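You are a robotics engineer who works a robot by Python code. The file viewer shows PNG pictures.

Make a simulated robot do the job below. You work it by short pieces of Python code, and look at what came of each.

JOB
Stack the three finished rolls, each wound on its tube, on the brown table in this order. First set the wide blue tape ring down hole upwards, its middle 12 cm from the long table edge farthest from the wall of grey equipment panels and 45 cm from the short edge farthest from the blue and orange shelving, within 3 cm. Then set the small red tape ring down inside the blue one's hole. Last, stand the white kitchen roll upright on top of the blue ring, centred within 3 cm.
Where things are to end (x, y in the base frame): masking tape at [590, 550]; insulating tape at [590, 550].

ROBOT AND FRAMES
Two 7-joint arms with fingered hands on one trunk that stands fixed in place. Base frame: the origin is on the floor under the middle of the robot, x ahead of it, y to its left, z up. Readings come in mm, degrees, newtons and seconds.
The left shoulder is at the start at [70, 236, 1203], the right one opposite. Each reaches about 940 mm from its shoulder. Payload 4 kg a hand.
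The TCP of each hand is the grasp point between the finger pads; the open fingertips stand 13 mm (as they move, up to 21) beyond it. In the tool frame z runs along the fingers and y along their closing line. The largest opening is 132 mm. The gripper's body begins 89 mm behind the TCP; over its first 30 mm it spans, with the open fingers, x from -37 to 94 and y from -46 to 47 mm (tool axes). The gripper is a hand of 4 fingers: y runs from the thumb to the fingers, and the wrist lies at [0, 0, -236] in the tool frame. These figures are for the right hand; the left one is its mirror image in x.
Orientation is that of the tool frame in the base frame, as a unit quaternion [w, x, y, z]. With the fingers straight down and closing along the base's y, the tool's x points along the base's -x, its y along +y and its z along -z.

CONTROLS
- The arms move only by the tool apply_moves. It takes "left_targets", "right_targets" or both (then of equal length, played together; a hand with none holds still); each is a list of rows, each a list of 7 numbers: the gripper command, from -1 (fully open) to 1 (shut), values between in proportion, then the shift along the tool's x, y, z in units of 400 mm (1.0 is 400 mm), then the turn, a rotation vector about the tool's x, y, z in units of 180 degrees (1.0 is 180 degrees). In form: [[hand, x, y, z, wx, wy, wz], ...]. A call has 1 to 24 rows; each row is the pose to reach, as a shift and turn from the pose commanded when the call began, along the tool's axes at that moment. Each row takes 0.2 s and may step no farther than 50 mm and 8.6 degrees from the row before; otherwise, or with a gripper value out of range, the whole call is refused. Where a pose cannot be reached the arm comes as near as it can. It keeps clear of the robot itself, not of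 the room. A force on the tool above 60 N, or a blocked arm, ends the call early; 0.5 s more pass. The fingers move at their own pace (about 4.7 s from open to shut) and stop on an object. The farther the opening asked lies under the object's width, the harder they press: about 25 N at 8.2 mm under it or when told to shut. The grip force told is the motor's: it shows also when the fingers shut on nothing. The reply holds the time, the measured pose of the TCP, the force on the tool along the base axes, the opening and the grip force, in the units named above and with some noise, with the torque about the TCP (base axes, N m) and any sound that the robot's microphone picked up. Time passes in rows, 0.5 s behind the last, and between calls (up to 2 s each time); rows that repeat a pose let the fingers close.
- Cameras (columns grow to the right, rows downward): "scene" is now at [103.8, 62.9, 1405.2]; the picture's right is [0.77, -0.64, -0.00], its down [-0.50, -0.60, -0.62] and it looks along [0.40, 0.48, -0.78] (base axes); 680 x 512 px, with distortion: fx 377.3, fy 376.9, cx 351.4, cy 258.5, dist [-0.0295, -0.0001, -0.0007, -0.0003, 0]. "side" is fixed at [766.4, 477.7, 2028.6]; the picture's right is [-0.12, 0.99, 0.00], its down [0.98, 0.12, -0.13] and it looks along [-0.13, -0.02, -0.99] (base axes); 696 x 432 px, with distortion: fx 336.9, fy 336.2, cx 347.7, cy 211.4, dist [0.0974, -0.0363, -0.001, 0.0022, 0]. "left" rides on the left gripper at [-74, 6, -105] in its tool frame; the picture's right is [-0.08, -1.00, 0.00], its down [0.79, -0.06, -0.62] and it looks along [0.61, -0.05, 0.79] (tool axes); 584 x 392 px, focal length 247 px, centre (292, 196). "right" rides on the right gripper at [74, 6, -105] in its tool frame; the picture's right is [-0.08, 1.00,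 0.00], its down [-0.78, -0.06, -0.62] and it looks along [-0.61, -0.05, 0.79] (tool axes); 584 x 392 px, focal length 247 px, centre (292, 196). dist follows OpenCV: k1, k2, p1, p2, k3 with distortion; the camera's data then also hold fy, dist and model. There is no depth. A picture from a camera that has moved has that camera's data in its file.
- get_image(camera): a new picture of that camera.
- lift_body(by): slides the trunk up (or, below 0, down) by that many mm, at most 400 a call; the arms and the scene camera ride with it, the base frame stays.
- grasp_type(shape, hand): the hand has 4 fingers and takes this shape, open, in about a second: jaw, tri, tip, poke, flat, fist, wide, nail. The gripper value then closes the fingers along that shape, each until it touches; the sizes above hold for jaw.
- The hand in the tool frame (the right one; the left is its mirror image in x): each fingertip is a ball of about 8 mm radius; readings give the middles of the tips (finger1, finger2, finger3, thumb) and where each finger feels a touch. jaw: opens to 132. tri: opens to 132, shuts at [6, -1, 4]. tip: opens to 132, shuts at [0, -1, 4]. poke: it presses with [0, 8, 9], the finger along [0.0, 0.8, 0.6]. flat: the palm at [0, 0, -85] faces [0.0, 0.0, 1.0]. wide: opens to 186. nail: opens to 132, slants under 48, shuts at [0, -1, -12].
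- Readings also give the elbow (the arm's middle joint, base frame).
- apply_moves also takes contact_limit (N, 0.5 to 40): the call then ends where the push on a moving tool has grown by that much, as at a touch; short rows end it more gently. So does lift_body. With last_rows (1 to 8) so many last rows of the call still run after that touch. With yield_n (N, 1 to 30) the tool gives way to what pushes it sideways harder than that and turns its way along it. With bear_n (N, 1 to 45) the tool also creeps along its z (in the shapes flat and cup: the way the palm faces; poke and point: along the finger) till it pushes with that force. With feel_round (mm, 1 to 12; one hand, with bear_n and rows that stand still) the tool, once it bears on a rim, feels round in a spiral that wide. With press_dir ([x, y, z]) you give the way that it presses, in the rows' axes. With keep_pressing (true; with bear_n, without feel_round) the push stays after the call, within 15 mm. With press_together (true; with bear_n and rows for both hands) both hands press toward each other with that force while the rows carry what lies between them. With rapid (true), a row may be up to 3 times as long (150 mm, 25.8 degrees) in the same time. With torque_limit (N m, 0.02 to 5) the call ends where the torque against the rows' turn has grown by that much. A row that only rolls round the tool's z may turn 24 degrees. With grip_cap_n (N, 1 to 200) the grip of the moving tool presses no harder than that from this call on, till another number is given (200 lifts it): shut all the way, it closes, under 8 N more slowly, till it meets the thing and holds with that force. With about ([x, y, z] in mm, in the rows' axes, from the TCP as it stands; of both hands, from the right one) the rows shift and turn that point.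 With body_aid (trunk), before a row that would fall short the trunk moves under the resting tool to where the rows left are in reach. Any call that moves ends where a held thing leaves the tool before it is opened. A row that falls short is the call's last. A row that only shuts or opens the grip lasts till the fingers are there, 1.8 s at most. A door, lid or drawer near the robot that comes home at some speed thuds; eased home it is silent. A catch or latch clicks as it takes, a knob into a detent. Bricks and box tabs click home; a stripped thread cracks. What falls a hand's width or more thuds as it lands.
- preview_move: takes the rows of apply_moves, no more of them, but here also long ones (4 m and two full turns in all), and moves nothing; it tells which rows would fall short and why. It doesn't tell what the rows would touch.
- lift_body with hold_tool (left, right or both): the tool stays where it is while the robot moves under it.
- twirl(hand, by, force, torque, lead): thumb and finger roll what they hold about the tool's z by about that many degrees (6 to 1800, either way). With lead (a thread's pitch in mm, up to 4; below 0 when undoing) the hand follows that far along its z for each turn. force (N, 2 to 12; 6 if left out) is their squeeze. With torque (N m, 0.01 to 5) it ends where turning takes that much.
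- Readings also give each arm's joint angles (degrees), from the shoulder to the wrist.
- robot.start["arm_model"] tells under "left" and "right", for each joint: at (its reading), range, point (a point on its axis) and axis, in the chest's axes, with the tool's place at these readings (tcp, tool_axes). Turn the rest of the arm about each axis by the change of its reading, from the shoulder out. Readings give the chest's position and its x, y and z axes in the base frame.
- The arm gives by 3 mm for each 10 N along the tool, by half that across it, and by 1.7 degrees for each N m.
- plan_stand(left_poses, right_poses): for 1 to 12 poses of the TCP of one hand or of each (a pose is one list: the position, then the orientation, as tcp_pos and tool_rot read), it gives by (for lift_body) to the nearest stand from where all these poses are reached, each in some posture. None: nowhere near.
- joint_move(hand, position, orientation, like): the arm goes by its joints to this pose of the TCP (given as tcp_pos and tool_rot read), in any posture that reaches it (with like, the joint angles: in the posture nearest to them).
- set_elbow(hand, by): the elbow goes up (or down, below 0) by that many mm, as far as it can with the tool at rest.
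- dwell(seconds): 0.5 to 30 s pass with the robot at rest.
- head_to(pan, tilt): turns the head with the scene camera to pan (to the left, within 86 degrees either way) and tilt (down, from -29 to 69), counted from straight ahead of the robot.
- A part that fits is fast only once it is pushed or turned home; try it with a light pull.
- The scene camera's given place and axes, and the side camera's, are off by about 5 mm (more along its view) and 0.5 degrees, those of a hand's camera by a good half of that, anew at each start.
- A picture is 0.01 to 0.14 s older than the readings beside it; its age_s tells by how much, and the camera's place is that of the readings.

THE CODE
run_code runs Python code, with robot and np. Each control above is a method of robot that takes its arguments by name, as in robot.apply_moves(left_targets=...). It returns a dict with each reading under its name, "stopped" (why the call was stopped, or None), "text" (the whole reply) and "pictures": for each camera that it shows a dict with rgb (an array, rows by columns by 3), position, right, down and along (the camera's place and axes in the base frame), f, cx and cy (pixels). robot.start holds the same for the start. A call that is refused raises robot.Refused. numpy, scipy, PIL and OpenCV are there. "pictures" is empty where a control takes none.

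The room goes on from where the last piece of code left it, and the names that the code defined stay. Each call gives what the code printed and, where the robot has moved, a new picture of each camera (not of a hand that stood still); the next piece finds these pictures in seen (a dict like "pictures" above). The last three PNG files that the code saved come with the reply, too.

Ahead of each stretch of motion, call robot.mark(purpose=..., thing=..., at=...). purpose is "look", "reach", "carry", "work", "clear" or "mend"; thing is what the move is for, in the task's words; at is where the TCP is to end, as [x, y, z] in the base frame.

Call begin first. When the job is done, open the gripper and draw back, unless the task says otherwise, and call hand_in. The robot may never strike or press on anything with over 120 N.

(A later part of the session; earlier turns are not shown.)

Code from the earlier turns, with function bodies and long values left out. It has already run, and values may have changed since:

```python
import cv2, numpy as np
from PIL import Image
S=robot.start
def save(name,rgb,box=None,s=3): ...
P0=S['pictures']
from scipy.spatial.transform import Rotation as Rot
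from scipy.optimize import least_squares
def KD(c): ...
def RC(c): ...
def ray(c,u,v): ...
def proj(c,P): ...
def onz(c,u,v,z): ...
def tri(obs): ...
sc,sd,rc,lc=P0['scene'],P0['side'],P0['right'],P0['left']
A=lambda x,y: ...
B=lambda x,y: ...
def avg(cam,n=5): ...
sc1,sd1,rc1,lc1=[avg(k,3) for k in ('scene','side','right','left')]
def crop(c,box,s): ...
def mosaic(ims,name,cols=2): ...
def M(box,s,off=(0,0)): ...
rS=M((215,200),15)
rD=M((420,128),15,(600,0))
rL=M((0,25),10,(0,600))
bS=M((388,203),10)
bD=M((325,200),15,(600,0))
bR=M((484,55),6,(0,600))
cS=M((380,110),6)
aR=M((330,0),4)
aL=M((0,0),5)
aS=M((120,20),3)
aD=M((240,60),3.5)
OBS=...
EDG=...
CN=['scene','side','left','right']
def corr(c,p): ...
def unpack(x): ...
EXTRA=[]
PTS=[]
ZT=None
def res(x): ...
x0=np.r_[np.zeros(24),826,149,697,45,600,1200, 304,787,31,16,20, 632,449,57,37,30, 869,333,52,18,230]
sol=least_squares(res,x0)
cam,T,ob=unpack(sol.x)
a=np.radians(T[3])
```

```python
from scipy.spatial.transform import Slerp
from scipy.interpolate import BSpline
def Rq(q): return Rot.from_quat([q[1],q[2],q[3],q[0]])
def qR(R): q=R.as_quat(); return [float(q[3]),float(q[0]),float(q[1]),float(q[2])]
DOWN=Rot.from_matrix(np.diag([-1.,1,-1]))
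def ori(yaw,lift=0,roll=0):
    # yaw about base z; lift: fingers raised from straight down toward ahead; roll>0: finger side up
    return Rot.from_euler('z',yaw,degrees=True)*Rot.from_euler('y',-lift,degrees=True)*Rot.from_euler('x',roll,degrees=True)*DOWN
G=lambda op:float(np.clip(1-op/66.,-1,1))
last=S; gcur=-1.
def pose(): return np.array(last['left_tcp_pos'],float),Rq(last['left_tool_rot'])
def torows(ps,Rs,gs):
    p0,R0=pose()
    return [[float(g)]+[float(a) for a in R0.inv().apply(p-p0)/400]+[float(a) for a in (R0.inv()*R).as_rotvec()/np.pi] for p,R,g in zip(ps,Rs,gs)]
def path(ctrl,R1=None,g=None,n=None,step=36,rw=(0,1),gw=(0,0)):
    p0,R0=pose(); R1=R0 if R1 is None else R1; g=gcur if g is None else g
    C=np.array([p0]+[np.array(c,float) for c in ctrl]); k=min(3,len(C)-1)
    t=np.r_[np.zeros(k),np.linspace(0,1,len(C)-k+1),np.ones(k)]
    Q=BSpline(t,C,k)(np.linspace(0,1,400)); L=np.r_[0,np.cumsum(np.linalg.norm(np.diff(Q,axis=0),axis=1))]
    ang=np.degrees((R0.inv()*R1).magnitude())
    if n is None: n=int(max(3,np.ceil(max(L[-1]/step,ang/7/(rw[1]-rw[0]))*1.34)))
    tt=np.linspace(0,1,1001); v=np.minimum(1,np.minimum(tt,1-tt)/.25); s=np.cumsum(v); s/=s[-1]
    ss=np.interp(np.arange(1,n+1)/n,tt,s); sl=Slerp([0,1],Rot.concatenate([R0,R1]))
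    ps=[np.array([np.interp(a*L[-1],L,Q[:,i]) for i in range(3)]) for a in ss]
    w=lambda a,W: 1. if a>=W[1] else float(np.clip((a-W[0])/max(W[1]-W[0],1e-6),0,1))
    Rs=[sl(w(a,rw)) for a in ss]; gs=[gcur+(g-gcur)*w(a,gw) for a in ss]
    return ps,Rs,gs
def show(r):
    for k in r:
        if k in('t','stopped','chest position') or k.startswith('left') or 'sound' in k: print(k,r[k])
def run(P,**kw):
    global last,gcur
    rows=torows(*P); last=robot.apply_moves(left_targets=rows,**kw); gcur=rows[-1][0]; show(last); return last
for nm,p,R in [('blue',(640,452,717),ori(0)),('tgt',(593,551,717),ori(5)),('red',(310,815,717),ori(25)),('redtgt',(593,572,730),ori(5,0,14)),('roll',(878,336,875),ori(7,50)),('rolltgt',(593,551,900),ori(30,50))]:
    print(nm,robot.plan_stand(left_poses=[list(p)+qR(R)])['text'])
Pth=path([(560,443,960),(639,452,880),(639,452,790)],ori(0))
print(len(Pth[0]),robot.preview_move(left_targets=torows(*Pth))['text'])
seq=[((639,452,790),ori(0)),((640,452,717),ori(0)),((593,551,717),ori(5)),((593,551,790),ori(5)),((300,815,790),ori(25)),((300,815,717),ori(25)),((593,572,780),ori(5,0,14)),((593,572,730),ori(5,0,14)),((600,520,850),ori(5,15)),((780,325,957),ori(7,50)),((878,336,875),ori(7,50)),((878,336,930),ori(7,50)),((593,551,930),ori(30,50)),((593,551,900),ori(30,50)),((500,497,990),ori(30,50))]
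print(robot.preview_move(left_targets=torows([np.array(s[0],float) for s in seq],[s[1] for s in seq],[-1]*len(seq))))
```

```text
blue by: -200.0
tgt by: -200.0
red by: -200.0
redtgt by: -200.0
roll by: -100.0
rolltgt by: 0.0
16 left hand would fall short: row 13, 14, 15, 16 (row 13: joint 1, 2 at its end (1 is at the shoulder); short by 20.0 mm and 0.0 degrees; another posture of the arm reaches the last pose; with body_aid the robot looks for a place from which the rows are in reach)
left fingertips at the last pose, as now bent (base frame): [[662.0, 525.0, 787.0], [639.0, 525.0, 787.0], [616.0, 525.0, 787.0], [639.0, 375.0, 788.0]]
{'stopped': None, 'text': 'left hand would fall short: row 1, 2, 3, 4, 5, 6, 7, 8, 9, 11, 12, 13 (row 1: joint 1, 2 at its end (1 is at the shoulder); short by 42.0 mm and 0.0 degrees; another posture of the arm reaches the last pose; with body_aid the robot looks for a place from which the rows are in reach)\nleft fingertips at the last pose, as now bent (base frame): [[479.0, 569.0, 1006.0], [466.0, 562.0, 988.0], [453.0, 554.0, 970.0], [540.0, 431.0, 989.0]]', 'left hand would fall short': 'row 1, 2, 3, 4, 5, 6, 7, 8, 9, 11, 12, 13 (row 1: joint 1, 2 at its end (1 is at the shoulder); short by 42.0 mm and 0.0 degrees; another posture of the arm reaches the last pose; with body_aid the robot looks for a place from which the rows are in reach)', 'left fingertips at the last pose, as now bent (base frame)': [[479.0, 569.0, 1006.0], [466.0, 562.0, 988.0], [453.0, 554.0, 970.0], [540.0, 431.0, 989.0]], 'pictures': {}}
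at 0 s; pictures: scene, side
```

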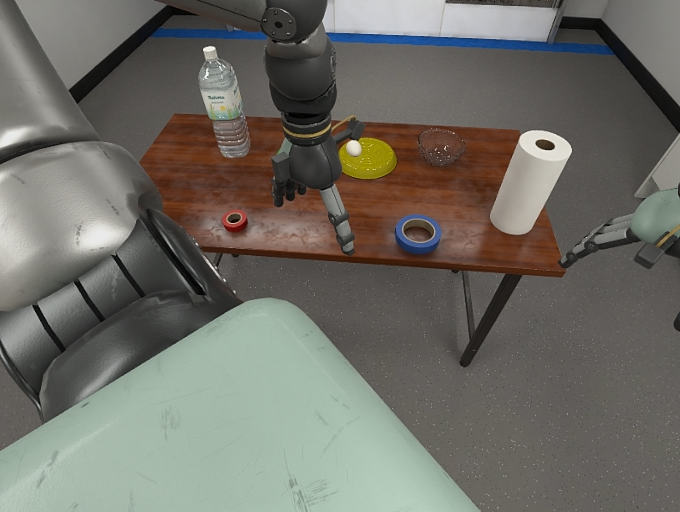

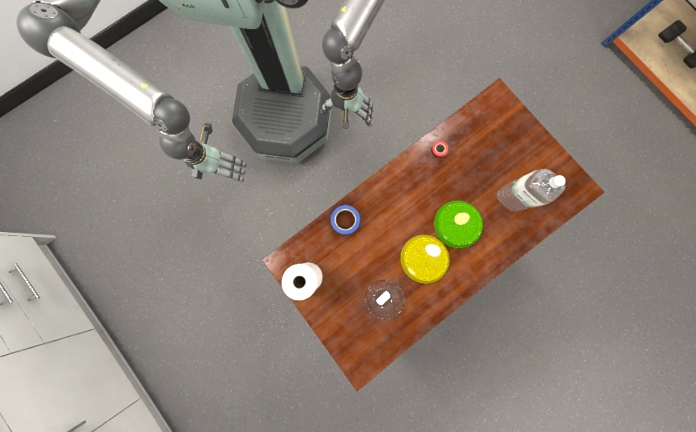

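```python
AM=S['arm_model']['left']; q0=np.array(AM['at']); RNG=np.array(AM['range'])
def fk(q,chest):
    R=np.eye(3);t=np.zeros(3);pts=[]
    for i in range(7):
        p=np.array(AM['point'][i]);a=np.array(AM['axis'][i]);a=a/np.linalg.norm(a)
        pts.append(R@p+t)
        Ri=Rot.from_rotvec(a*np.radians(q[i]-q0[i])).as_matrix()
        t=t+R@(p-Ri@p);R=R@Ri
    CA=np.array(S['chest axes']).T
    return CA@(R@np.array(AM['tcp'])+t)+chest, CA@R@np.array(AM['tool_axes']).T,[CA@p+chest for p in pts]
ch0=np.array(S['chest position'])
print(fk(q0,ch0)[:2])
def ik(p,R,qs,chest):
    def f(q):
        P,Rm,_=fk(q,chest); m=np.minimum(q-RNG[:,0],RNG[:,1]-q)
        return np.r_[P-p,300*Rot.from_matrix(Rm@R.as_matrix().T).as_rotvec(),.03*(q-qs),.1*np.maximum(0,15-m)]
    s=least_squares(f,np.clip(qs,RNG[:,0]+.1,RNG[:,1]-.1),bounds=(RNG[:,0],RNG[:,1])); return s.x,np.linalg.norm(s.fun[:6])
def sim(seq,dz,q=None,verbose=True):
    ch=ch0+[0,0,dz]; q=q0.copy() if q is None else np.array(q,float); p,Rm,_=fk(q,ch); R=Rot.from_matrix(Rm)
    for p1,R1 in seq:
        sl=Slerp([0,1],Rot.concatenate([R,R1])); mx=0
        for a in np.linspace(.2,1,5):
            q,e=ik(p+(np.array(p1)-p)*a,sl(a),q,ch); mx=max(mx,e)
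        p=np.array(p1,float);R=R1
        print(p1,np.round(q),'err %.1f margin %.0f'%(mx,np.minimum(q-RNG[:,0],RNG[:,1]-q).min()),np.round(fk(q,ch)[2][3]))
for dz in (-150,-200,-250):
    print(dz); sim(seq,dz)
```

```text
(array([321.43, 416.03, 993.09]), array([[-1., -0.,  0.],
       [-0.,  1.,  0.],
       [-0.,  0., -1.]]))
-150
(639, 452, 790) [ -62.  147.   30.   61.  -60.   41. -154.] err 0.1 margin 0 [ 347.  412. 1170.]
(640, 452, 717) [ -66.  147.   23.   65.  -45.   38. -143.] err 6.8 margin 0 [ 353.  415. 1149.]
(593, 551, 717) [ -63.  141.   13.   63.  -40.   42. -145.] err 0.7 margin 3 [ 327.  451. 1149.]
(593, 551, 790) [ -57.  140.   17.   62.  -54.   44. -155.] err 0.0 margin 7 [ 313.  452. 1179.]
(300, 815, 790) [ -24.  121.  -39.   63.  -35.   52. -158.] err 0.0 margin 14 [ 156.  544. 1193.]
(300, 815, 717) [ -33.  115.  -33.   61.  -30.   47. -156.] err 0.0 margin 16 [ 163.  558. 1150.]
(593, 572, 780) [ -58.  143.   18.   66.  -58.   31. -152.] err 0.1 margin 4 [ 326.  436. 1178.]
(593, 572, 730) [ -65.  142.   21.   64.  -56.   27. -150.] err 0.1 margin 1 [ 335.  441. 1148.]
(600, 520, 850) [ -41.  127.   26.   83.  -58.   22. -150.] err 0.0 margin 20 [ 233.  506. 1201.]
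(780, 325, 957) [ -54.  139.   52.   88.  -47.  -12. -128.] err 0.0 margin 8 [ 306.  445. 1202.]
(878, 336, 875) [ -66.  147.   46.   69.  -30.   -7. -132.] err 25.7 margin 0 [ 355.  406. 1158.]
(878, 336, 930) [ -66.  147.   55.   64.  -39.   -5. -138.] err 23.1 margin 0 [ 355.  404. 1162.]
(593, 551, 930) [ -32.  102.   42.  111.  -67.  -29. -127.] err 0.0 margin 17 [ 138.  572. 1120.]
(593, 551, 900) [ -35.  101.   40.  112.  -63.  -32. -128.] err 0.0 margin 21 [ 137.  574. 1109.]
(500, 497, 990) [  12.  116.    5.  132.  -70.  -17. -106.] err 0.0 margin 12 [  68.  546. 1213.]
-200
(639, 452, 790) [ -61.  147.   36.   56.  -73.   40. -163.] err 0.3 margin 0 [ 345.  410. 1129.]
(640, 452, 717) [ -64.  147.   29.   61.  -57.   40. -152.] err 0.1 margin 0 [ 351.  413. 1110.]
(593, 551, 717) [ -59.  139.   18.   63.  -52.   42. -153.] err 0.1 margin 7 [ 316.  454. 1117.]
(593, 551, 790) [ -53.  142.   17.   60.  -61.   47. -160.] err 0.0 margin 5 [ 309.  444. 1148.]
(300, 815, 790) [ -21.  126.  -43.   63.  -35.   57. -158.] err 0.0 margin 14 [ 157.  531. 1169.]
(300, 815, 717) [ -26.  120.  -39.   63.  -31.   50. -156.] err 0.0 margin 16 [ 159.  548. 1132.]
(593, 572, 780) [ -54.  143.   20.   64.  -66.   32. -157.] err 0.0 margin 4 [ 318.  434. 1147.]
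(593, 572, 730) [ -60.  141.   25.   64.  -65.   27. -156.] err 0.0 margin 6 [ 324.  446. 1116.]
(600, 520, 850) [ -40.  126.   34.   79.  -68.   23. -155.] err 0.0 margin 16 [ 230.  506. 1156.]
(780, 325, 957) [ -53.  139.   59.   84.  -53.  -10. -131.] err 0.0 margin 8 [ 302.  444. 1160.]
(878, 336, 875) [ -66.  147.   54.   64.  -38.   -5. -137.] err 16.6 margin 0 [ 355.  404. 1112.]
(878, 336, 930) [ -66.  147.   64.   60.  -46.   -5. -144.] err 15.5 margin 0 [ 355.  401. 1117.]
(593, 551, 930) [ -28.  105.   45.  109.  -73.  -25. -126.] err 0.0 margin 11 [ 140.  566. 1090.]
(593, 551, 900) [ -26.  104.   38.  111.  -68.  -27. -126.] err 0.0 margin 16 [ 137.  568. 1085.]
(500, 497, 990) [  14.  122.    8.  128.  -70.   -9. -107.] err 0.0 margin 14 [  55.  528. 1194.]
-250
(639, 452, 790) [ -60.  147.   43.   50.  -84.   37. -171.] err 5.5 margin 0 [ 342.  407. 1088.]
(640, 452, 717) [ -62.  147.   33.   58.  -67.   41. -159.] err 2.4 margin 0 [ 346.  411. 1074.]
(593, 551, 717) [ -55.  140.   19.   61.  -60.   45. -159.] err 0.1 margin 7 [ 311.  450. 1086.]
(593, 551, 790) [ -49.  146.   11.   58.  -62.   55. -161.] err 0.0 margin 1 [ 307.  426. 1123.]
(300, 815, 790) [ -20.  130.  -46.   62.  -34.   63. -158.] err 0.0 margin 14 [ 160.  516. 1141.]
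(300, 815, 717) [ -22.  124.  -43.   64.  -31.   55. -156.] err 0.0 margin 16 [ 158.  535. 1110.]
(593, 572, 780) [ -50.  146.   17.   61.  -69.   37. -161.] err 0.1 margin 1 [ 314.  422. 1119.]
(593, 572, 730) [ -56.  142.   24.   62.  -69.   30. -160.] err 0.0 margin 5 [ 318.  440. 1090.]
(600, 520, 850) [ -34.  131.   29.   76.  -69.   30. -156.] err 0.0 margin 15 [ 228.  487. 1137.]
(780, 325, 957) [ -52.  140.   64.   80.  -60.   -7. -134.] err 0.0 margin 7 [ 301.  437. 1120.]
(878, 336, 875) [ -66.  147.   63.   60.  -46.   -5. -143.] err 14.3 margin 0 [ 355.  402. 1066.]
(878, 336, 930) [ -66.  147.   74.   56.  -53.   -7. -150.] err 18.6 margin 0 [ 354.  400. 1071.]
(593, 551, 930) [ -20.  110.   41.  106.  -74.  -18. -125.] err 0.0 margin 10 [ 139.  556. 1074.]
(593, 551, 900) [ -16.  111.   30.  109.  -68.  -19. -124.] err 0.0 margin 16 [ 133.  556. 1079.]
(500, 497, 990) [  15.  127.   11.  124.  -70.   -1. -109.] err 0.0 margin 14 [  44.  510. 1169.]
at 0 s; pictures: none, as the robot has not moved
```

```python
rng=np.random.default_rng(0)
def best(p,R,dz,N=25):
    ch=ch0+[0,0,dz]; out=[]
    def f(q):
        P,Rm,_=fk(q,ch); m=np.minimum(q-RNG[:,0],RNG[:,1]-q)
        return np.r_[P-p,300*Rot.from_matrix(Rm@R.as_matrix().T).as_rotvec(),.05*np.maximum(0,45-m)]
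    for i in range(N):
        s=least_squares(f,rng.uniform(RNG[:,0],RNG[:,1]),bounds=(RNG[:,0],RNG[:,1]),max_nfev=60)
        if np.linalg.norm(s.fun[:6])<1 and not any(np.abs(s.x-o).max()<15 for o in out): out.append(s.x)
    for o in out: print('  ',np.round(o),'margin',np.round(np.minimum(o-RNG[:,0],RNG[:,1]-o).min()),np.round(fk(o,ch)[2][3]))
    return out
for dz in (0,-100,-200):
    print(dz); best(np.array([639,452,790.]),ori(0),dz,14)
```

```text
0
   [ 92.   6. 125.  48.  64.  24. -58.] margin 20.0 [ 413.  295. 1198.]
   [  96.   35. -136.   51.  -57.   29. -157.] margin 11.0 [ 368.  416. 1213.]
   [  43.   16.    2.   57.   42. -105.   36.] margin 10.0 [319. 333. 981.]
-100
   [107.   4. 130.  59.  61.  35. -67.] margin 17.0 [ 405.  287. 1184.]
   [ -66.  147.   27.   62.  -52.   39. -148.] margin 0.0 [ 354.  413. 1200.]
-200
   [119.   6. 135.  62.  59.  48. -69.] margin 12.0 [ 379.  294. 1153.]
   [ 120.   32. -147.   57.  -70.   42. -161.] margin 0.0 [ 344.  407. 1134.]
at 0 s; pictures: none, as the robot has not moved
```

```python
seq=[((632,453,775),ori(-15,8)),((640,452,717),ori(-15,6)),((617,500,745),ori(-15,6)),((593,551,717),ori(-15,6)),((593,551,780),ori(-15,6)),((310,815,780),ori(0)),((310,815,717),ori(0)),((602,571,770),ori(-25,0,14)),((602,571,730),ori(-25,0,14)),((620,540,850),ori(-25,15)),((770,392,940),ori(-28,58)),((878,336,875),ori(-28,58)),((878,336,925),ori(-28,58)),((593,551,925),ori(5,58)),((593,551,900),ori(5,58)),((480,541,980),ori(5,58))]
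for dz in (-160,-190):
    print(dz); sim(seq,dz)
```

```text
-160
(632, 453, 775) [ -54.  140.   24.   76.  -47.   33. -159.] err 0.0 margin 7 [ 308.  450. 1182.]
(640, 452, 717) [ -63.  143.   24.   71.  -42.   33. -157.] err 0.0 margin 3 [ 335.  436. 1148.]
(617, 500, 745) [ -56.  140.   16.   73.  -40.   36. -160.] err 0.0 margin 7 [ 311.  453. 1172.]
(593, 551, 717) [ -56.  138.    7.   72.  -30.   38. -160.] err 0.0 margin 9 [ 304.  465. 1163.]
(593, 551, 780) [ -48.  140.    4.   73.  -34.   42. -161.] err 0.0 margin 7 [ 289.  458. 1199.]
(310, 815, 780) [ -33.  127.  -51.   65.   -1.   55. -158.] err 0.0 margin 14 [ 189.  527. 1195.]
(310, 815, 717) [ -41.  123.  -45.   63.    1.   51. -157.] err 0.0 margin 15 [ 197.  540. 1157.]
(602, 571, 770) [ -50.  147.    1.   77.  -35.   31. -166.] err 0.0 margin 0 [ 313.  425. 1206.]
(602, 571, 730) [ -55.  145.    3.   75.  -34.   28. -166.] err 0.0 margin 2 [ 323.  432. 1182.]
(620, 540, 850) [ -39.  142.   -4.   75.  -20.   47. -162.] err 0.0 margin 5 [ 266.  452. 1235.]
(770, 392, 940) [ -45.  130.   21.   80.    2.   22. -155.] err 0.0 margin 17 [ 254.  495. 1186.]
(878, 336, 875) [ -66.  147.   23.   58.   14.   20. -141.] err 15.7 margin 0 [ 353.  415. 1139.]
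(878, 336, 925) [ -66.  147.   30.   52.    8.   27. -144.] err 12.1 margin 0 [ 354.  413. 1141.]
(593, 551, 925) [   8.  121.  -28.  113.   -9.   -7. -150.] err 0.0 margin 22 [  73.  542. 1212.]
(593, 551, 900) [   7.  119.  -29.  113.   -7.  -10. -152.] err 0.0 margin 20 [  79.  549. 1199.]
(480, 541, 980) [  38.  134.  -49.  129.  -13.   -1. -150.] err 0.0 margin 13 [ -53.  501. 1235.]
-190
(632, 453, 775) [ -51.  140.   25.   76.  -50.   35. -161.] err 0.0 margin 7 [ 301.  448. 1165.]
(640, 452, 717) [ -59.  143.   25.   71.  -46.   34. -159.] err 0.0 margin 4 [ 328.  437. 1134.]
(617, 500, 745) [ -52.  140.   16.   73.  -43.   38. -161.] err 0.0 margin 7 [ 304.  451. 1157.]
(593, 551, 717) [ -52.  139.    6.   73.  -33.   40. -161.] err 0.0 margin 8 [ 296.  463. 1150.]
(593, 551, 780) [ -45.  141.    3.   73.  -36.   45. -162.] err 0.0 margin 6 [ 283.  452. 1184.]
(310, 815, 780) [ -30.  130.  -53.   66.   -1.   58. -158.] err 0.0 margin 14 [ 186.  520. 1180.]
(310, 815, 717) [ -37.  125.  -48.   65.    1.   53. -157.] err 0.0 margin 15 [ 194.  534. 1146.]
(602, 571, 770) [ -47.  147.    1.   76.  -38.   33. -168.] err 0.0 margin 0 [ 304.  425. 1190.]
(602, 571, 730) [ -52.  146.    2.   76.  -36.   30. -167.] err 0.0 margin 1 [ 315.  429. 1169.]
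(620, 540, 850) [ -37.  143.   -4.   74.  -21.   50. -162.] err 0.0 margin 4 [ 260.  446. 1217.]
(770, 392, 940) [ -42.  130.   22.   80.   -1.   24. -155.] err 0.0 margin 17 [ 248.  494. 1166.]
(878, 336, 875) [ -66.  147.   26.   55.   11.   24. -142.] err 5.5 margin 0 [ 354.  414. 1110.]
(878, 336, 925) [ -65.  145.   36.   52.    0.   30. -149.] err 2.5 margin 1 [ 348.  418. 1118.]
(593, 551, 925) [  17.  116.  -26.  113.  -21.   -6. -152.] err 0.0 margin 20 [  55.  553. 1159.]
(593, 551, 900) [  16.  115.  -28.  113.  -18.   -8. -153.] err 0.0 margin 19 [  59.  558. 1148.]
(480, 541, 980) [  42.  134.  -44.  127.  -20.    3. -149.] err 0.0 margin 13 [ -64.  503. 1195.]
at 0 s; pictures: none, as the robot has not moved
```

```python
seq=[((632,453,775),ori(-10,6)),((640,452,717),ori(-10,6)),((593,551,717),ori(-10,6)),((593,551,780),ori(-10,6)),((310,815,780),ori(5)),((310,815,717),ori(5)),((595,572,770),ori(-5,0,14)),((595,572,730),ori(-5,0,14)),((620,520,850),ori(-5,20)),((770,355,935),ori(-10,62)),((878,336,878),ori(-10,62)),((878,336,925),ori(-10,62)),((593,551,925),ori(15,62)),((593,551,900),ori(15,62)),((480,521,970),ori(15,62))]
sim(seq,-200)
```

```text
(632, 453, 775) [ -53.  141.   28.   72.  -56.   35. -159.] err 0.0 margin 6 [ 308.  442. 1152.]
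(640, 452, 717) [ -60.  141.   29.   71.  -51.   32. -157.] err 0.0 margin 6 [ 325.  442. 1121.]
(593, 551, 717) [ -52.  137.   11.   72.  -40.   38. -160.] err 0.0 margin 10 [ 290.  470. 1138.]
(593, 551, 780) [ -45.  140.    7.   72.  -43.   44. -161.] err 0.0 margin 7 [ 279.  458. 1172.]
(310, 815, 780) [ -27.  129.  -51.   65.   -8.   59. -158.] err 0.0 margin 14 [ 180.  520. 1174.]
(310, 815, 717) [ -34.  125.  -47.   65.   -6.   53. -157.] err 0.0 margin 15 [ 187.  534. 1141.]
(595, 572, 770) [ -51.  144.   14.   69.  -57.   32. -161.] err 0.0 margin 3 [ 311.  435. 1158.]
(595, 572, 730) [ -56.  141.   18.   69.  -57.   27. -161.] err 0.0 margin 6 [ 317.  446. 1132.]
(620, 520, 850) [ -34.  130.   19.   82.  -50.   29. -157.] err 0.0 margin 15 [ 222.  496. 1180.]
(770, 355, 935) [ -43.  127.   34.   95.  -17.   -7. -147.] err 0.0 margin 20 [ 241.  501. 1151.]
(878, 336, 878) [ -63.  143.   38.   68.   -8.    0. -143.] err 0.0 margin 3 [ 340.  428. 1113.]
(878, 336, 925) [ -60.  143.   41.   68.  -13.    3. -144.] err 0.0 margin 4 [ 331.  430. 1128.]
(593, 551, 925) [ -24.   82.   46.  116.  -57.  -29. -159.] err 0.0 margin 13 [ 78. 583. 971.]
(593, 551, 900) [ -36.   81.   52.  116.  -51.  -30. -161.] err 0.0 margin 11 [ 68. 583. 970.]
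(480, 521, 970) [ -52.   74.   92.  134.  -77.  -21. -145.] err 0.0 margin 7 [ 15. 578. 963.]
at 0 s; pictures: none, as the robot has not moved
```

```python
robot.mark(purpose='reach',thing='wide blue tape ring',at=[638,452,775])
last=robot.lift_body(by=-200); show(last)
lc2=robot.get_image(camera='left')['pictures']['left']; sc2=robot.get_image(camera='scene')['pictures']['scene']; st2=last
Pth=path([(520,440,800),(620,450,797),(638,452,775)],ori(-10,5))
pv=robot.preview_move(left_targets=torows(*Pth)); print(len(Pth[0]),pv['text'])
if 'left hand would fall short' not in pv: run(Pth)
Image.fromarray(sc2['rgb']).save('a.png'); Image.fromarray(lc2['rgb']).save('b.png')
```

```text
stopped None
t 3.0
left_tcp_pos [323.9, 416.2, 789.8]
left_tool_rot [-0.002, -0.001, 1.0, -0.001]
left_force [0.7, 0.6, 0.3]
left_ft_torque [0.05, 0.0, 0.01]
left_opening 131.5
left_gripper_force 0.0
left_shape jaw
left_fingertips [[-23.6, 74.1, 4.9], [-0.2, 73.2, 5.2], [23.6, 74.4, 5.4], [-0.6, -75.4, 3.7]]
left_joint angles [9.1, 125.1, -9.8, 137.0, -63.8, 23.6, -133.3]
left_elbow [70.5, 523.8, 1199.6]
chest position [3.5, 0.5, 1002.3]
12 every row is in reach
left fingertips at the last pose, as now bent (base frame): [[674.0, 521.0, 775.0], [652.0, 525.0, 773.0], [629.0, 529.0, 771.0], [625.0, 377.0, 773.0]]
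stopped None
t 6.6
left_tcp_pos [636.9, 452.7, 778.1]
left_tool_rot [0.043, 0.087, 0.995, -0.001]
left_force [-0.2, -0.2, 0.5]
left_ft_torque [0.0, 0.04, 0.02]
left_opening 131.5
left_gripper_force 0.1
left_shape jaw
left_fingertips [[-23.6, 74.1, 4.9], [-0.2, 73.2, 5.2], [23.6, 74.4, 5.4], [-0.6, -75.4, 3.7]]
left_joint angles [-49.0, 146.7, 17.1, 73.9, -46.0, 41.7, -151.9]
left_elbow [313.7, 416.1, 1174.7]
left joints allow a turn about the tool's z of [20.0, -340.0]
chest position [4.7, 1.2, 1003.2]
at 7 s; pictures: scene, right, left, side, a.png, b.png
```

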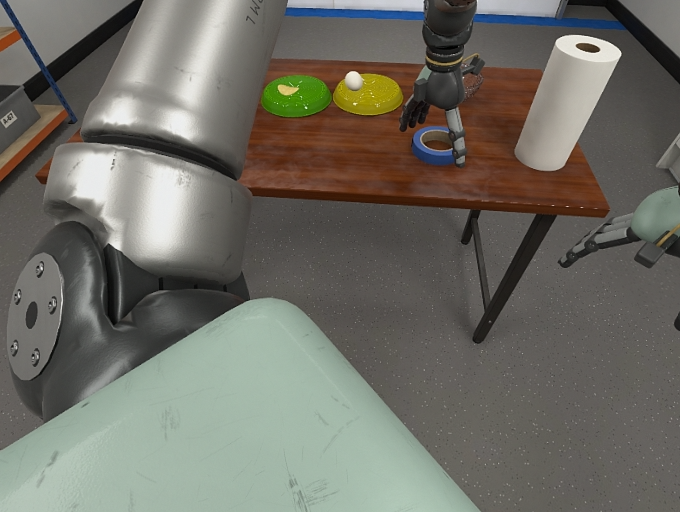

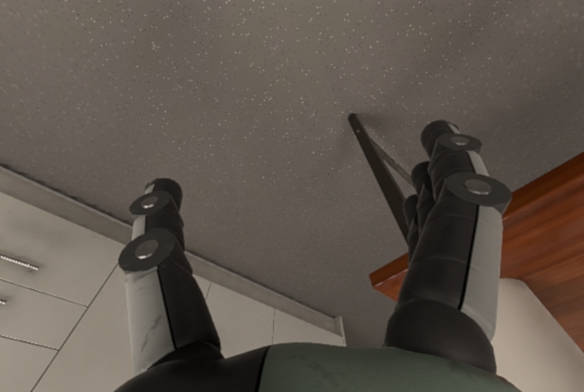

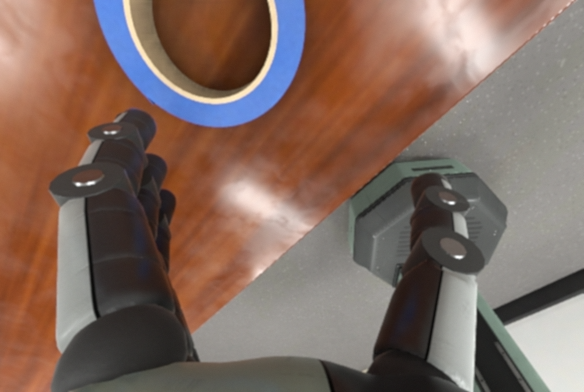

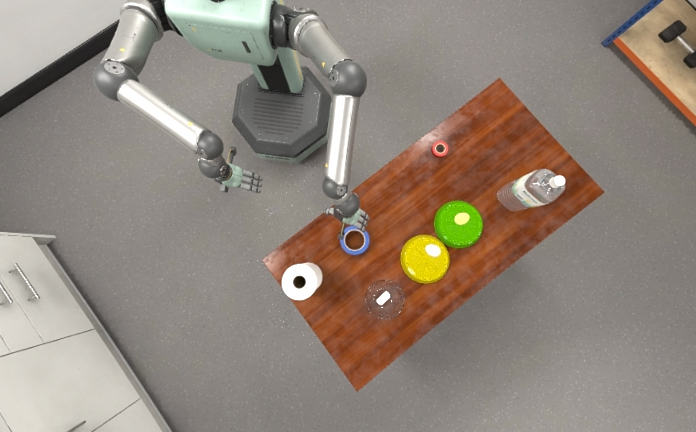

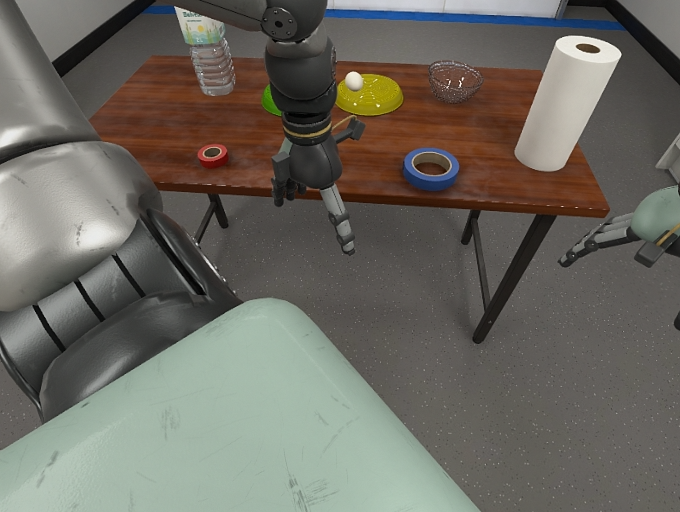

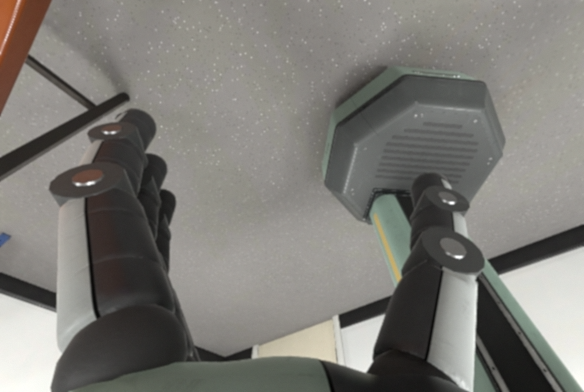

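```python
print(last['text'])
old=dict(seen)
sc3,sd3,lc3=[avg(k,2) for k in ('scene','side','left')]
print('change',np.abs(old['left']['rgb'].astype(float)-lc3['rgb'])[:140,80:320].mean())
mosaic([crop(lc3,(70,0,330,160),5)],'a.png',1)
mosaic([crop(sc3,(400,115,480,175),8),crop(sd3,(335,220,375,260),12),crop(sc2,(392,140,472,200),8),crop(sc2,(193,140,233,170),16)],'b.png')
```

```text
t: 6.6
left_tcp_pos: [636.9, 452.7, 778.1]
left_tool_rot: [0.043, 0.087, 0.995, -0.001]
left_force: [-0.2, -0.2, 0.5]
left_ft_torque: [0.0, 0.04, 0.02]
left_opening: 131.5
left_gripper_force: 0.1
left_shape: jaw
left_fingertips: [[-23.6, 74.1, 4.9], [-0.2, 73.2, 5.2], [23.6, 74.4, 5.4], [-0.6, -75.4, 3.7]]
left_joint angles: [-49.0, 146.7, 17.1, 73.9, -46.0, 41.7, -151.9]
left_elbow: [313.7, 416.1, 1174.7]
right_tcp_pos: [558.3, 45.2, 803.6]
right_tool_rot: [-0.001, 0.0, 1.0, -0.002]
right_force: [0.5, -0.4, -0.4]
right_ft_torque: [0.0, 0.02, 0.03]
right_opening: 131.7
right_gripper_force: 0.0
right_shape: jaw
right_fingertips: [[23.0, 74.0, 4.9], [0.6, 75.0, 5.0], [-23.5, 73.8, 5.4], [0.3, -75.5, 4.2]]
right_joint angles: [116.3, -2.4, -110.3, 73.3, -77.4, 31.1, 74.3]
right_elbow: [385.8, -189.8, 1143.5]
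left joints allow a turn about the tool's z of: [20.0, -340.0]
trunk travel left (down, up): [-482.0, 458.0]
chest position: [4.7, 1.2, 1003.2]
chest axes: [[1.0, 0.0, -0.004], [0.0, 1.0, -0.0017], [0.004, 0.0017, 1.0]]
head pan, tilt: [50.4, 51.2]
change 2.4048015873015873
at 7 s; pictures: a.png, b.png
```

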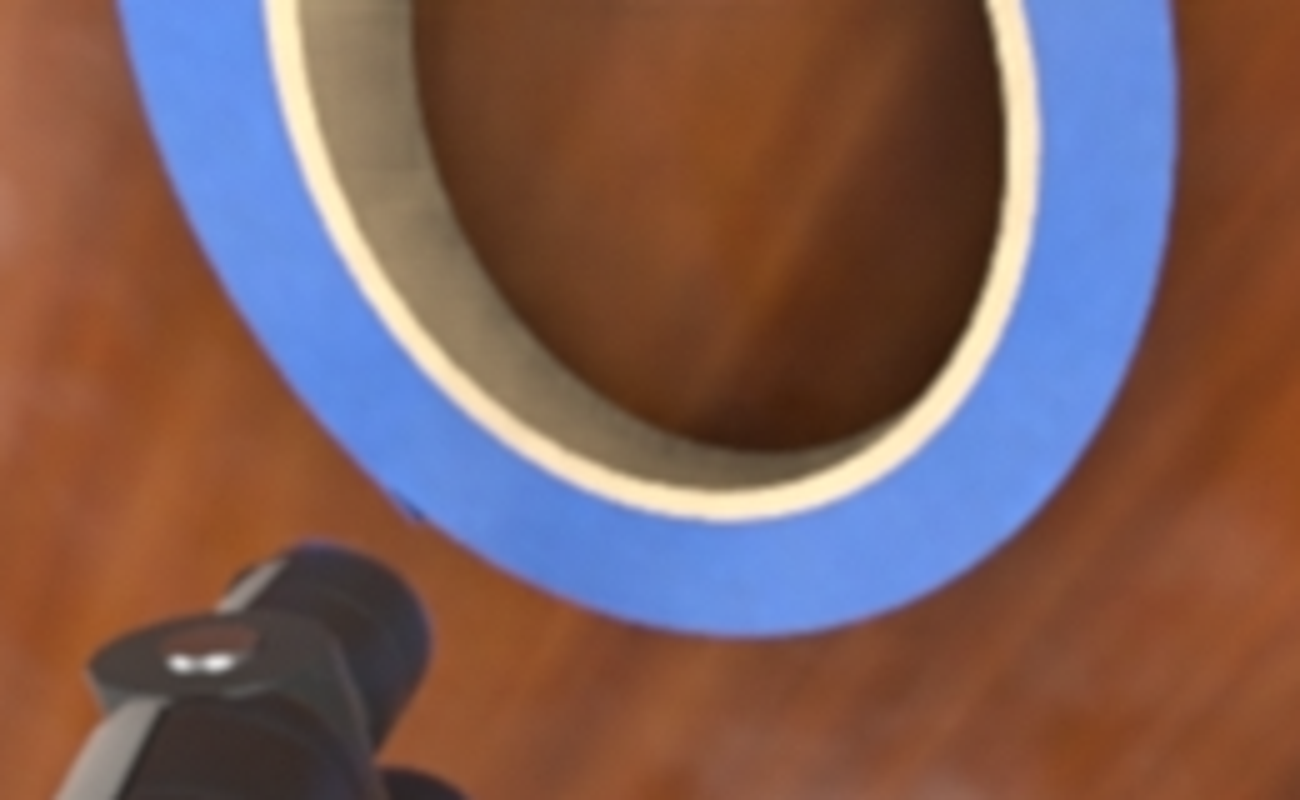

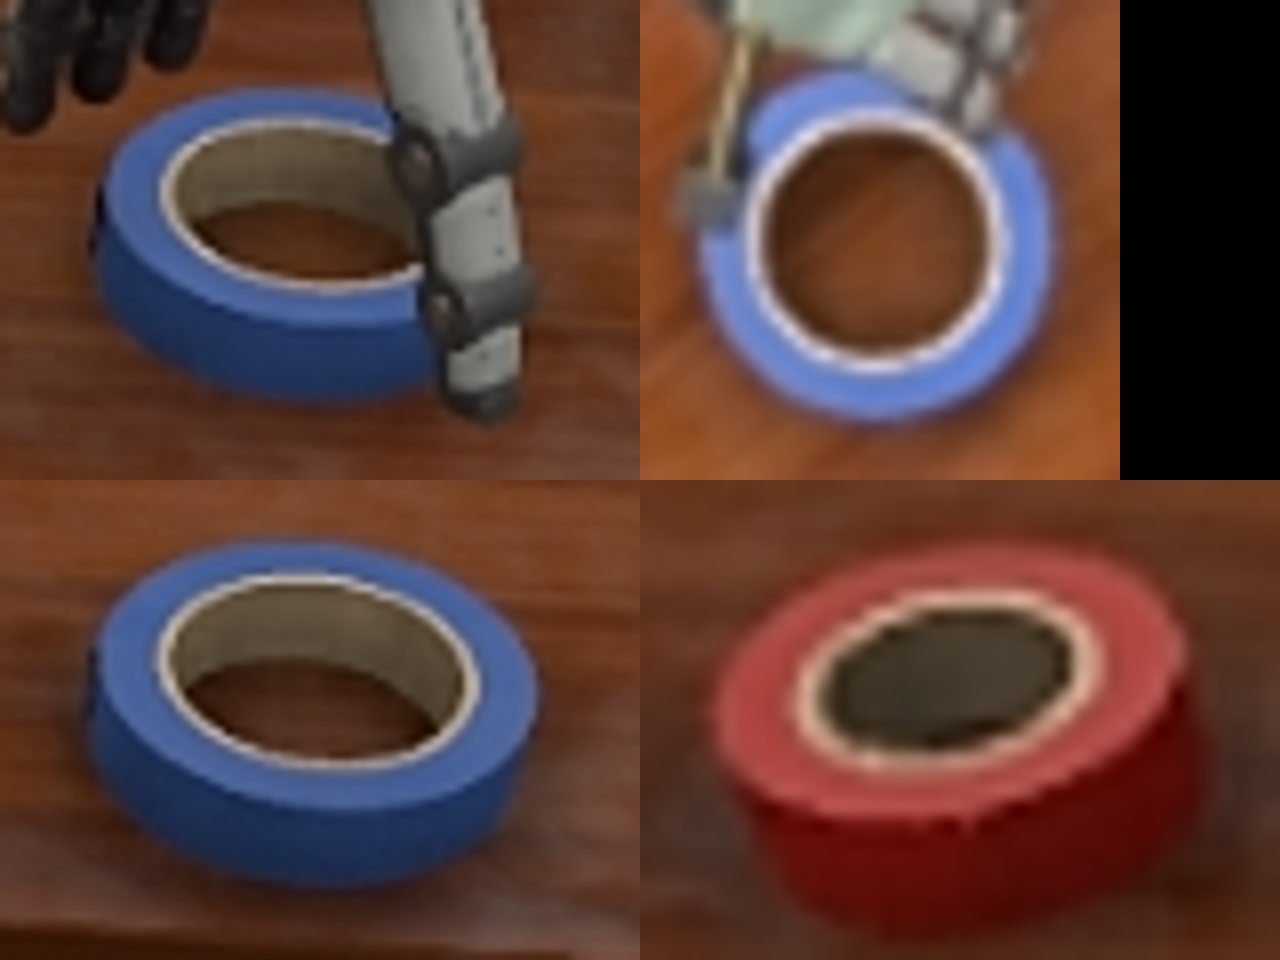

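```python
mL=M((70,0),5); m1=M((400,115),8); m2=M((335,220),12,(640,0)); m3=M((392,140),8,(0,480)); m4=M((193,140),16,(640,480))
OBS+=[('left',lc3,'b2','o',1,mL([(118,20),(170,180),(290,385),(480,557),(620,621),(750,637),(900,608),(1060,488),(1150,310),(1177,120)])),
('left',lc3,'b2','i',1,mL([(299,20),(335,165),(420,320),(550,440),(720,492),(860,455),(960,345),(1005,180),(992,30)])),
('left',lc3,'b2','i',0,mL([(413,30),(440,180),(520,320),(640,418),(770,452)])),
('scene',sc3,'b2','o',1,m1([(108,190),(170,115),(290,88),(200,290),(330,323)])),
('scene',sc3,'b2','i',1,m1([(176,192),(290,126),(330,281)])),
('scene',sc3,'b2','o',0,m1([(330,402),(180,365)])),
('scene',sc3,'b2','i',0,m1([(290,201)])),
('side',sd3,'b2','o',1,m2([(699,245),(876,422),(1055,245)])),
('side',sd3,'b2','i',1,m2([(764,242),(876,357),(989,242),(876,128)])),
('scene',sc2,'b','o',1,m3([(101,660),(300,540),(539,690),(335,808)])),
('scene',sc2,'b','i',1,m3([(171,660),(310,584),(465,682),(330,760)])),
('scene',sc2,'b','o',0,m3([(330,888)])),('scene',sc2,'b','i',0,m3([(290,657)])),
('scene',sc2,'r','o',1,m4([(715,720),(1000,540),(1187,650),(900,819)])),
('scene',sc2,'r','i',1,m4([(823,700),(975,607),(1076,660),(925,751)])),
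('scene',sc2,'r','o',0,m4([(940,940)]))]
EDG+=[('left',lc3,0,[(197,330),(350,197),(573,2)])]
EXTRA=['b2']
sol=least_squares(res,np.r_[sol.x[:45],715,497],loss='soft_l1'); cam,T,ob=unpack(sol.x)
print(sol.cost,len(sol.fun)); print(cam,T,ob,sep='\n')
print(np.sqrt(np.diag(np.linalg.inv(sol.jac.T@sol.jac)))[24:])
a=np.radians(T[3]); print('target',T[:2]+120*np.array([np.cos(a),np.sin(a)])+450*np.array([-np.sin(a),np.cos(a)]))
p,R=pose(); tips=p+R.apply(last['left_fingertips'])
from PIL import ImageDraw
def overlay(c,box,s,curves=(),dots=()):
    im=crop(c,box,s); d=ImageDraw.Draw(im)
    f=lambda P:[((u+.5-box[0])*s-.5,(v+.5-box[1])*s-.5) for u,v in proj(c,P)]
    for C in curves: d.line(f(C),fill=(0,255,0))
    for P in dots:
        u,v=f(P)[0]; d.ellipse((u-3,v-3,u+3,v+3),fill=(255,255,0))
    return im
def circ(c,r,R=None):
    t=np.linspace(0,2*np.pi,60); P=np.c_[r*np.cos(t),r*np.sin(t),0*t]
    return np.array(c)+(P if R is None else R.apply(P))
def ball(c,P,r):
    d=P-c['position']; d/=np.linalg.norm(d); return circ(P,r,Rot.align_vectors([d],[[0,0,1]])[0])
c=corr(lc3,cam['left']); overlay(c,(70,0,510,260),3,[ball(c,t,8) for t in tips]+[circ([*ob['b2'][:2],T[2]+ob['b'][4]],r) for r in ob['b'][2:4]],tips).save('a.png')
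c=corr(sc3,cam['scene']); overlay(c,(385,95,485,175),10,[ball(c,t,8) for t in tips],tips).save('b.png')
print('yellow plate',onz(corr(sd3,cam['side']),425,259,700),onz(corr(sd3,cam['side']),400,259,695))
```

```text
65.75243213179517 252
{'scene': array([-0.37, -0.72, -0.29, -0.21, -0.02, -0.06]), 'side': array([ 2.35,  1.62, 10.47,  0.17,  0.17,  0.22]), 'left': array([ 0.49, -1.22,  0.34,  0.5 ,  0.16,  0.5 ]), 'right': array([ 0.85, -0.52, -6.4 , -0.29, -0.18,  0.19])}
[ 829.87  150.41  701.26   45.19  593.4  1188.84]
{'r': array([308.44, 784.59,  31.53,  16.5 ,  18.22]), 'b': array([636.27, 450.07,  55.98,  37.24,  24.69]), 'k': array([871.59, 335.95,  55.43,  19.96, 229.53]), 'b2': array([709.38, 495.45,  55.98,  37.24,  24.69])}
[2.17 1.88 2.37 0.14 2.11 2.97 2.52 2.27 0.2  0.2  0.49 2.04 1.72 0.19
 0.13 0.28 2.1  1.75 0.38 0.39 0.76 2.06 1.73]
target [595.16 552.67]
yellow plate [747.47 773.78 700.  ] [759.97 679.96 695.  ]
at 7 s; pictures: a.png, b.png
```

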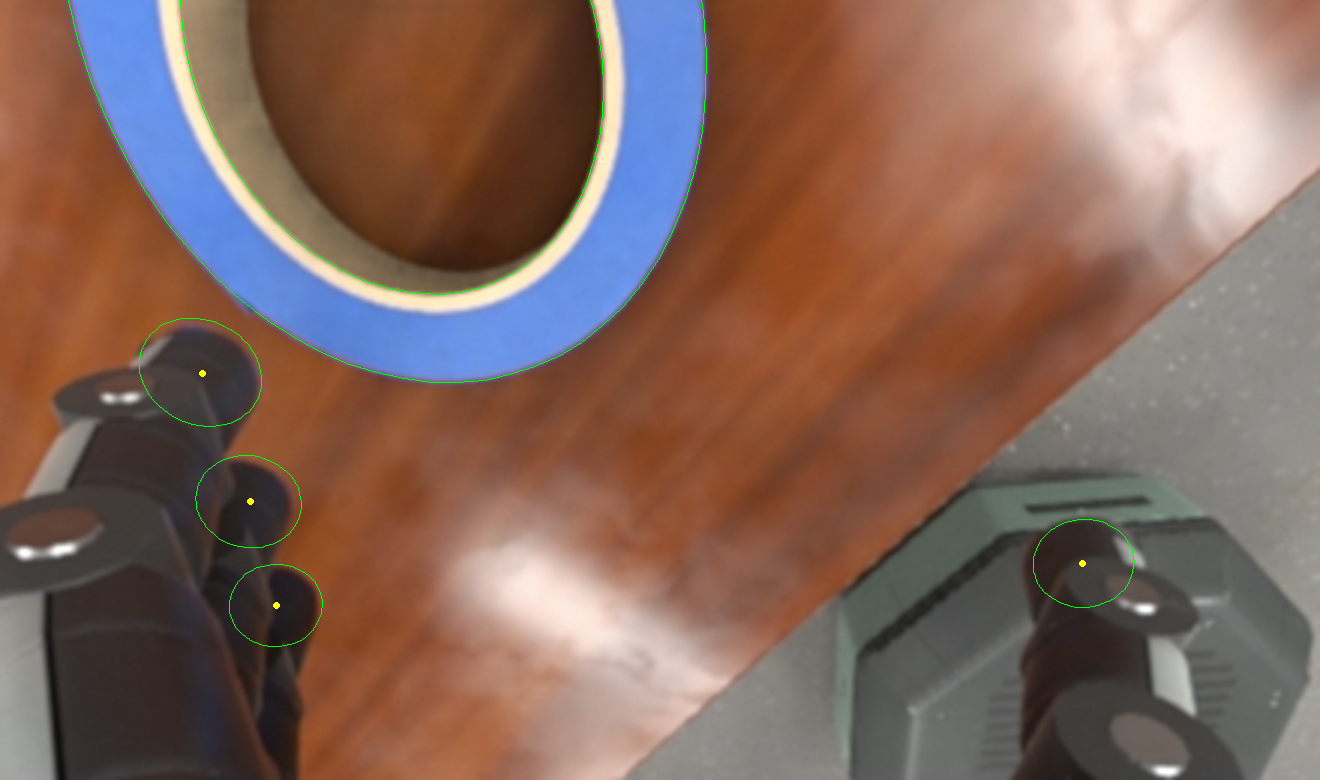

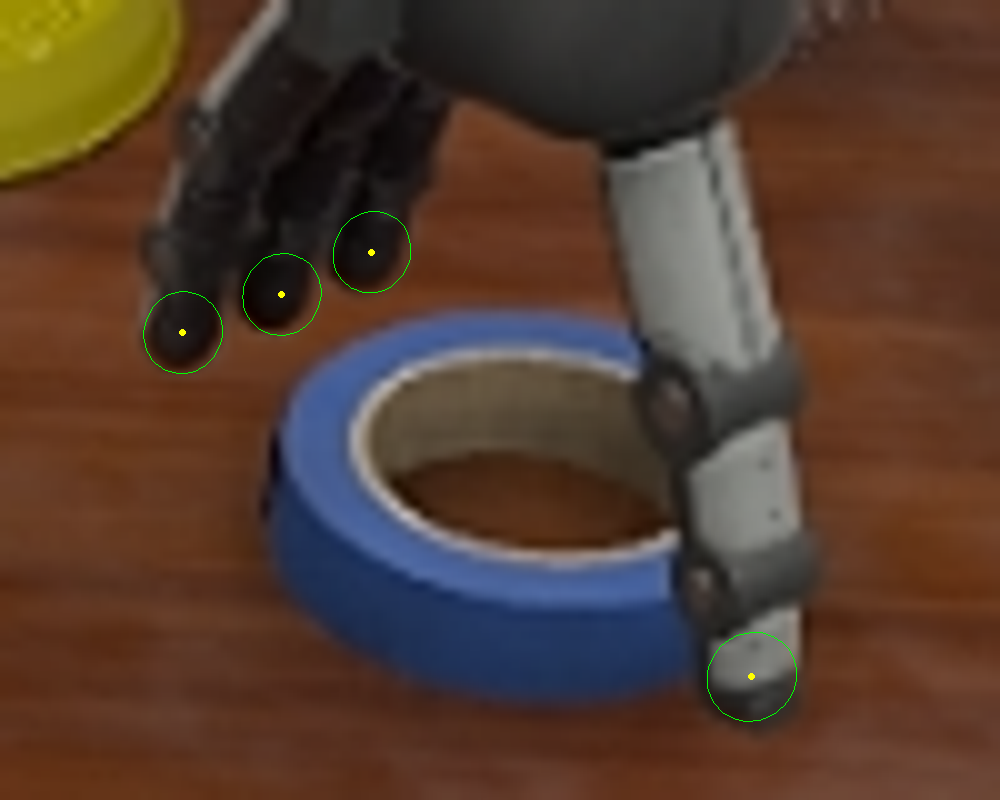

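```python
for yaw in (-10,0,10):
  for lf in (8,11,14,17):
    Pth=path([(700,491,785),(709,495,765),(708,495,724)],ori(yaw,lf),step=22,rw=(0,.7))
    pv=robot.preview_move(left_targets=torows(*Pth)); print(yaw,lf,pv['text'].split('\n')[0][:230])
for dz in (-160,-200,-240):
    sim([((708,495,765),ori(0,14)),((708,495,724),ori(0,14))],dz,last['left_joint angles'])
```

```text
-10 8 left hand would fall short: row 5, 6, 7, 8 (row 5: joint 1, 2, 7 at its end (1 is at the shoulder); short by 21.0 mm and 0.0 degrees; another posture of the arm reaches the last pose; with body_aid the robot looks for a place from
-10 11 every row is in reach
-10 14 every row is in reach
-10 17 every row is in reach
0 8 left hand would fall short: row 5, 6, 7, 8 (row 5: joint 1, 2 at its end (1 is at the shoulder); short by 20.0 mm and 2.0 degrees; another posture of the arm reaches the last pose; with body_aid the robot looks for a place from wh
0 11 every row is in reach
0 14 every row is in reach
0 17 every row is in reach
10 8 left hand would fall short: row 5, 6, 7, 8 (row 5: joint 1, 2 at its end (1 is at the shoulder); short by 21.0 mm and 5.0 degrees; another posture of the arm reaches the last pose; with body_aid the robot looks for a place from wh
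10 11 left hand would fall short: row 8 (row 8: joint 1, 2 at its end (1 is at the shoulder); short by 6.0 mm and 0.0 degrees; another posture of the arm reaches the last pose; with body_aid the robot looks for a place from which the ro
10 14 every row is in reach
10 17 every row is in reach
(708, 495, 765) [ -65.  145.   25.   56.  -40.   37. -147.] err 0.1 margin 1 [ 346.  425. 1141.]
(708, 495, 724) [ -66.  147.   15.   60.  -25.   36. -136.] err 4.5 margin 0 [ 352.  418. 1137.]
(708, 495, 765) [ -62.  145.   27.   55.  -46.   39. -151.] err 0.1 margin 2 [ 341.  424. 1117.]
(708, 495, 724) [ -65.  146.   23.   57.  -37.   38. -145.] err 0.1 margin 1 [ 346.  423. 1104.]
(708, 495, 765) [ -60.  146.   28.   52.  -52.   41. -155.] err 0.1 margin 1 [ 338.  418. 1091.]
(708, 495, 724) [ -62.  145.   25.   55.  -44.   39. -149.] err 0.1 margin 2 [ 341.  422. 1079.]
at 7 s; pictures: scene, side
```

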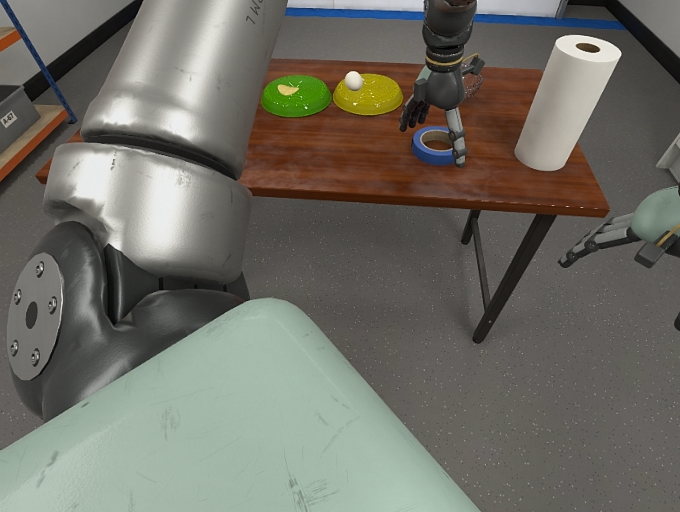

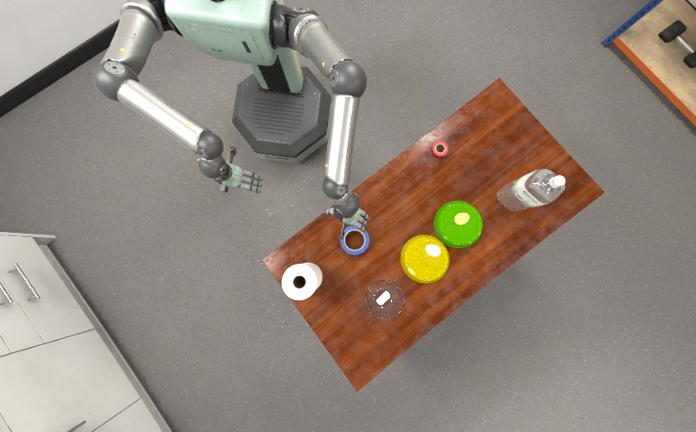

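```python
robot.mark(purpose='reach',thing='wide blue tape ring',at=[707.5,496,727])
run(path([(695,489,785),(708,496,770),(707.5,496,727)],ori(-7,13),step=20,rw=(0,.7)))
def ringc(c,name):
    X,Y,ro,ri,h=ob[name]; return [circ([X,Y,T[2]+h],ro),circ([X,Y,T[2]+h],ri),circ([X,Y,T[2]],ri)]
lc4=avg('left',2); c=corr(lc4,cam['left']); overlay(c,(90,0,490,320),3,ringc(c,'b2')).save('a.png')
sc4=avg('scene',2); c=corr(sc4,cam['scene']); overlay(c,(385,95,485,185),10,ringc(c,'b2')).save('b.png')
```

```text
stopped None
t 8.5
left_tcp_pos [709.8, 495.4, 726.9]
left_tool_rot [0.113, 0.06, 0.992, -0.01]
left_force [0.4, 0.5, -0.2]
left_ft_torque [-0.04, 0.03, 0.0]
left_opening 131.5
left_gripper_force 0.1
left_shape jaw
left_fingertips [[-23.6, 74.1, 4.9], [-0.2, 73.2, 5.2], [23.6, 74.4, 5.4], [-0.6, -75.4, 3.7]]
left_joint angles [-63.6, 146.4, 19.2, 55.9, -33.9, 42.0, -149.5]
left_elbow [348.3, 418.9, 1107.0]
left joints allow a turn about the tool's z of [20.0, -330.0]
chest position [5.1, 1.3, 1003.2]
at 9 s; pictures: scene, left, side, a.png, b.png
```

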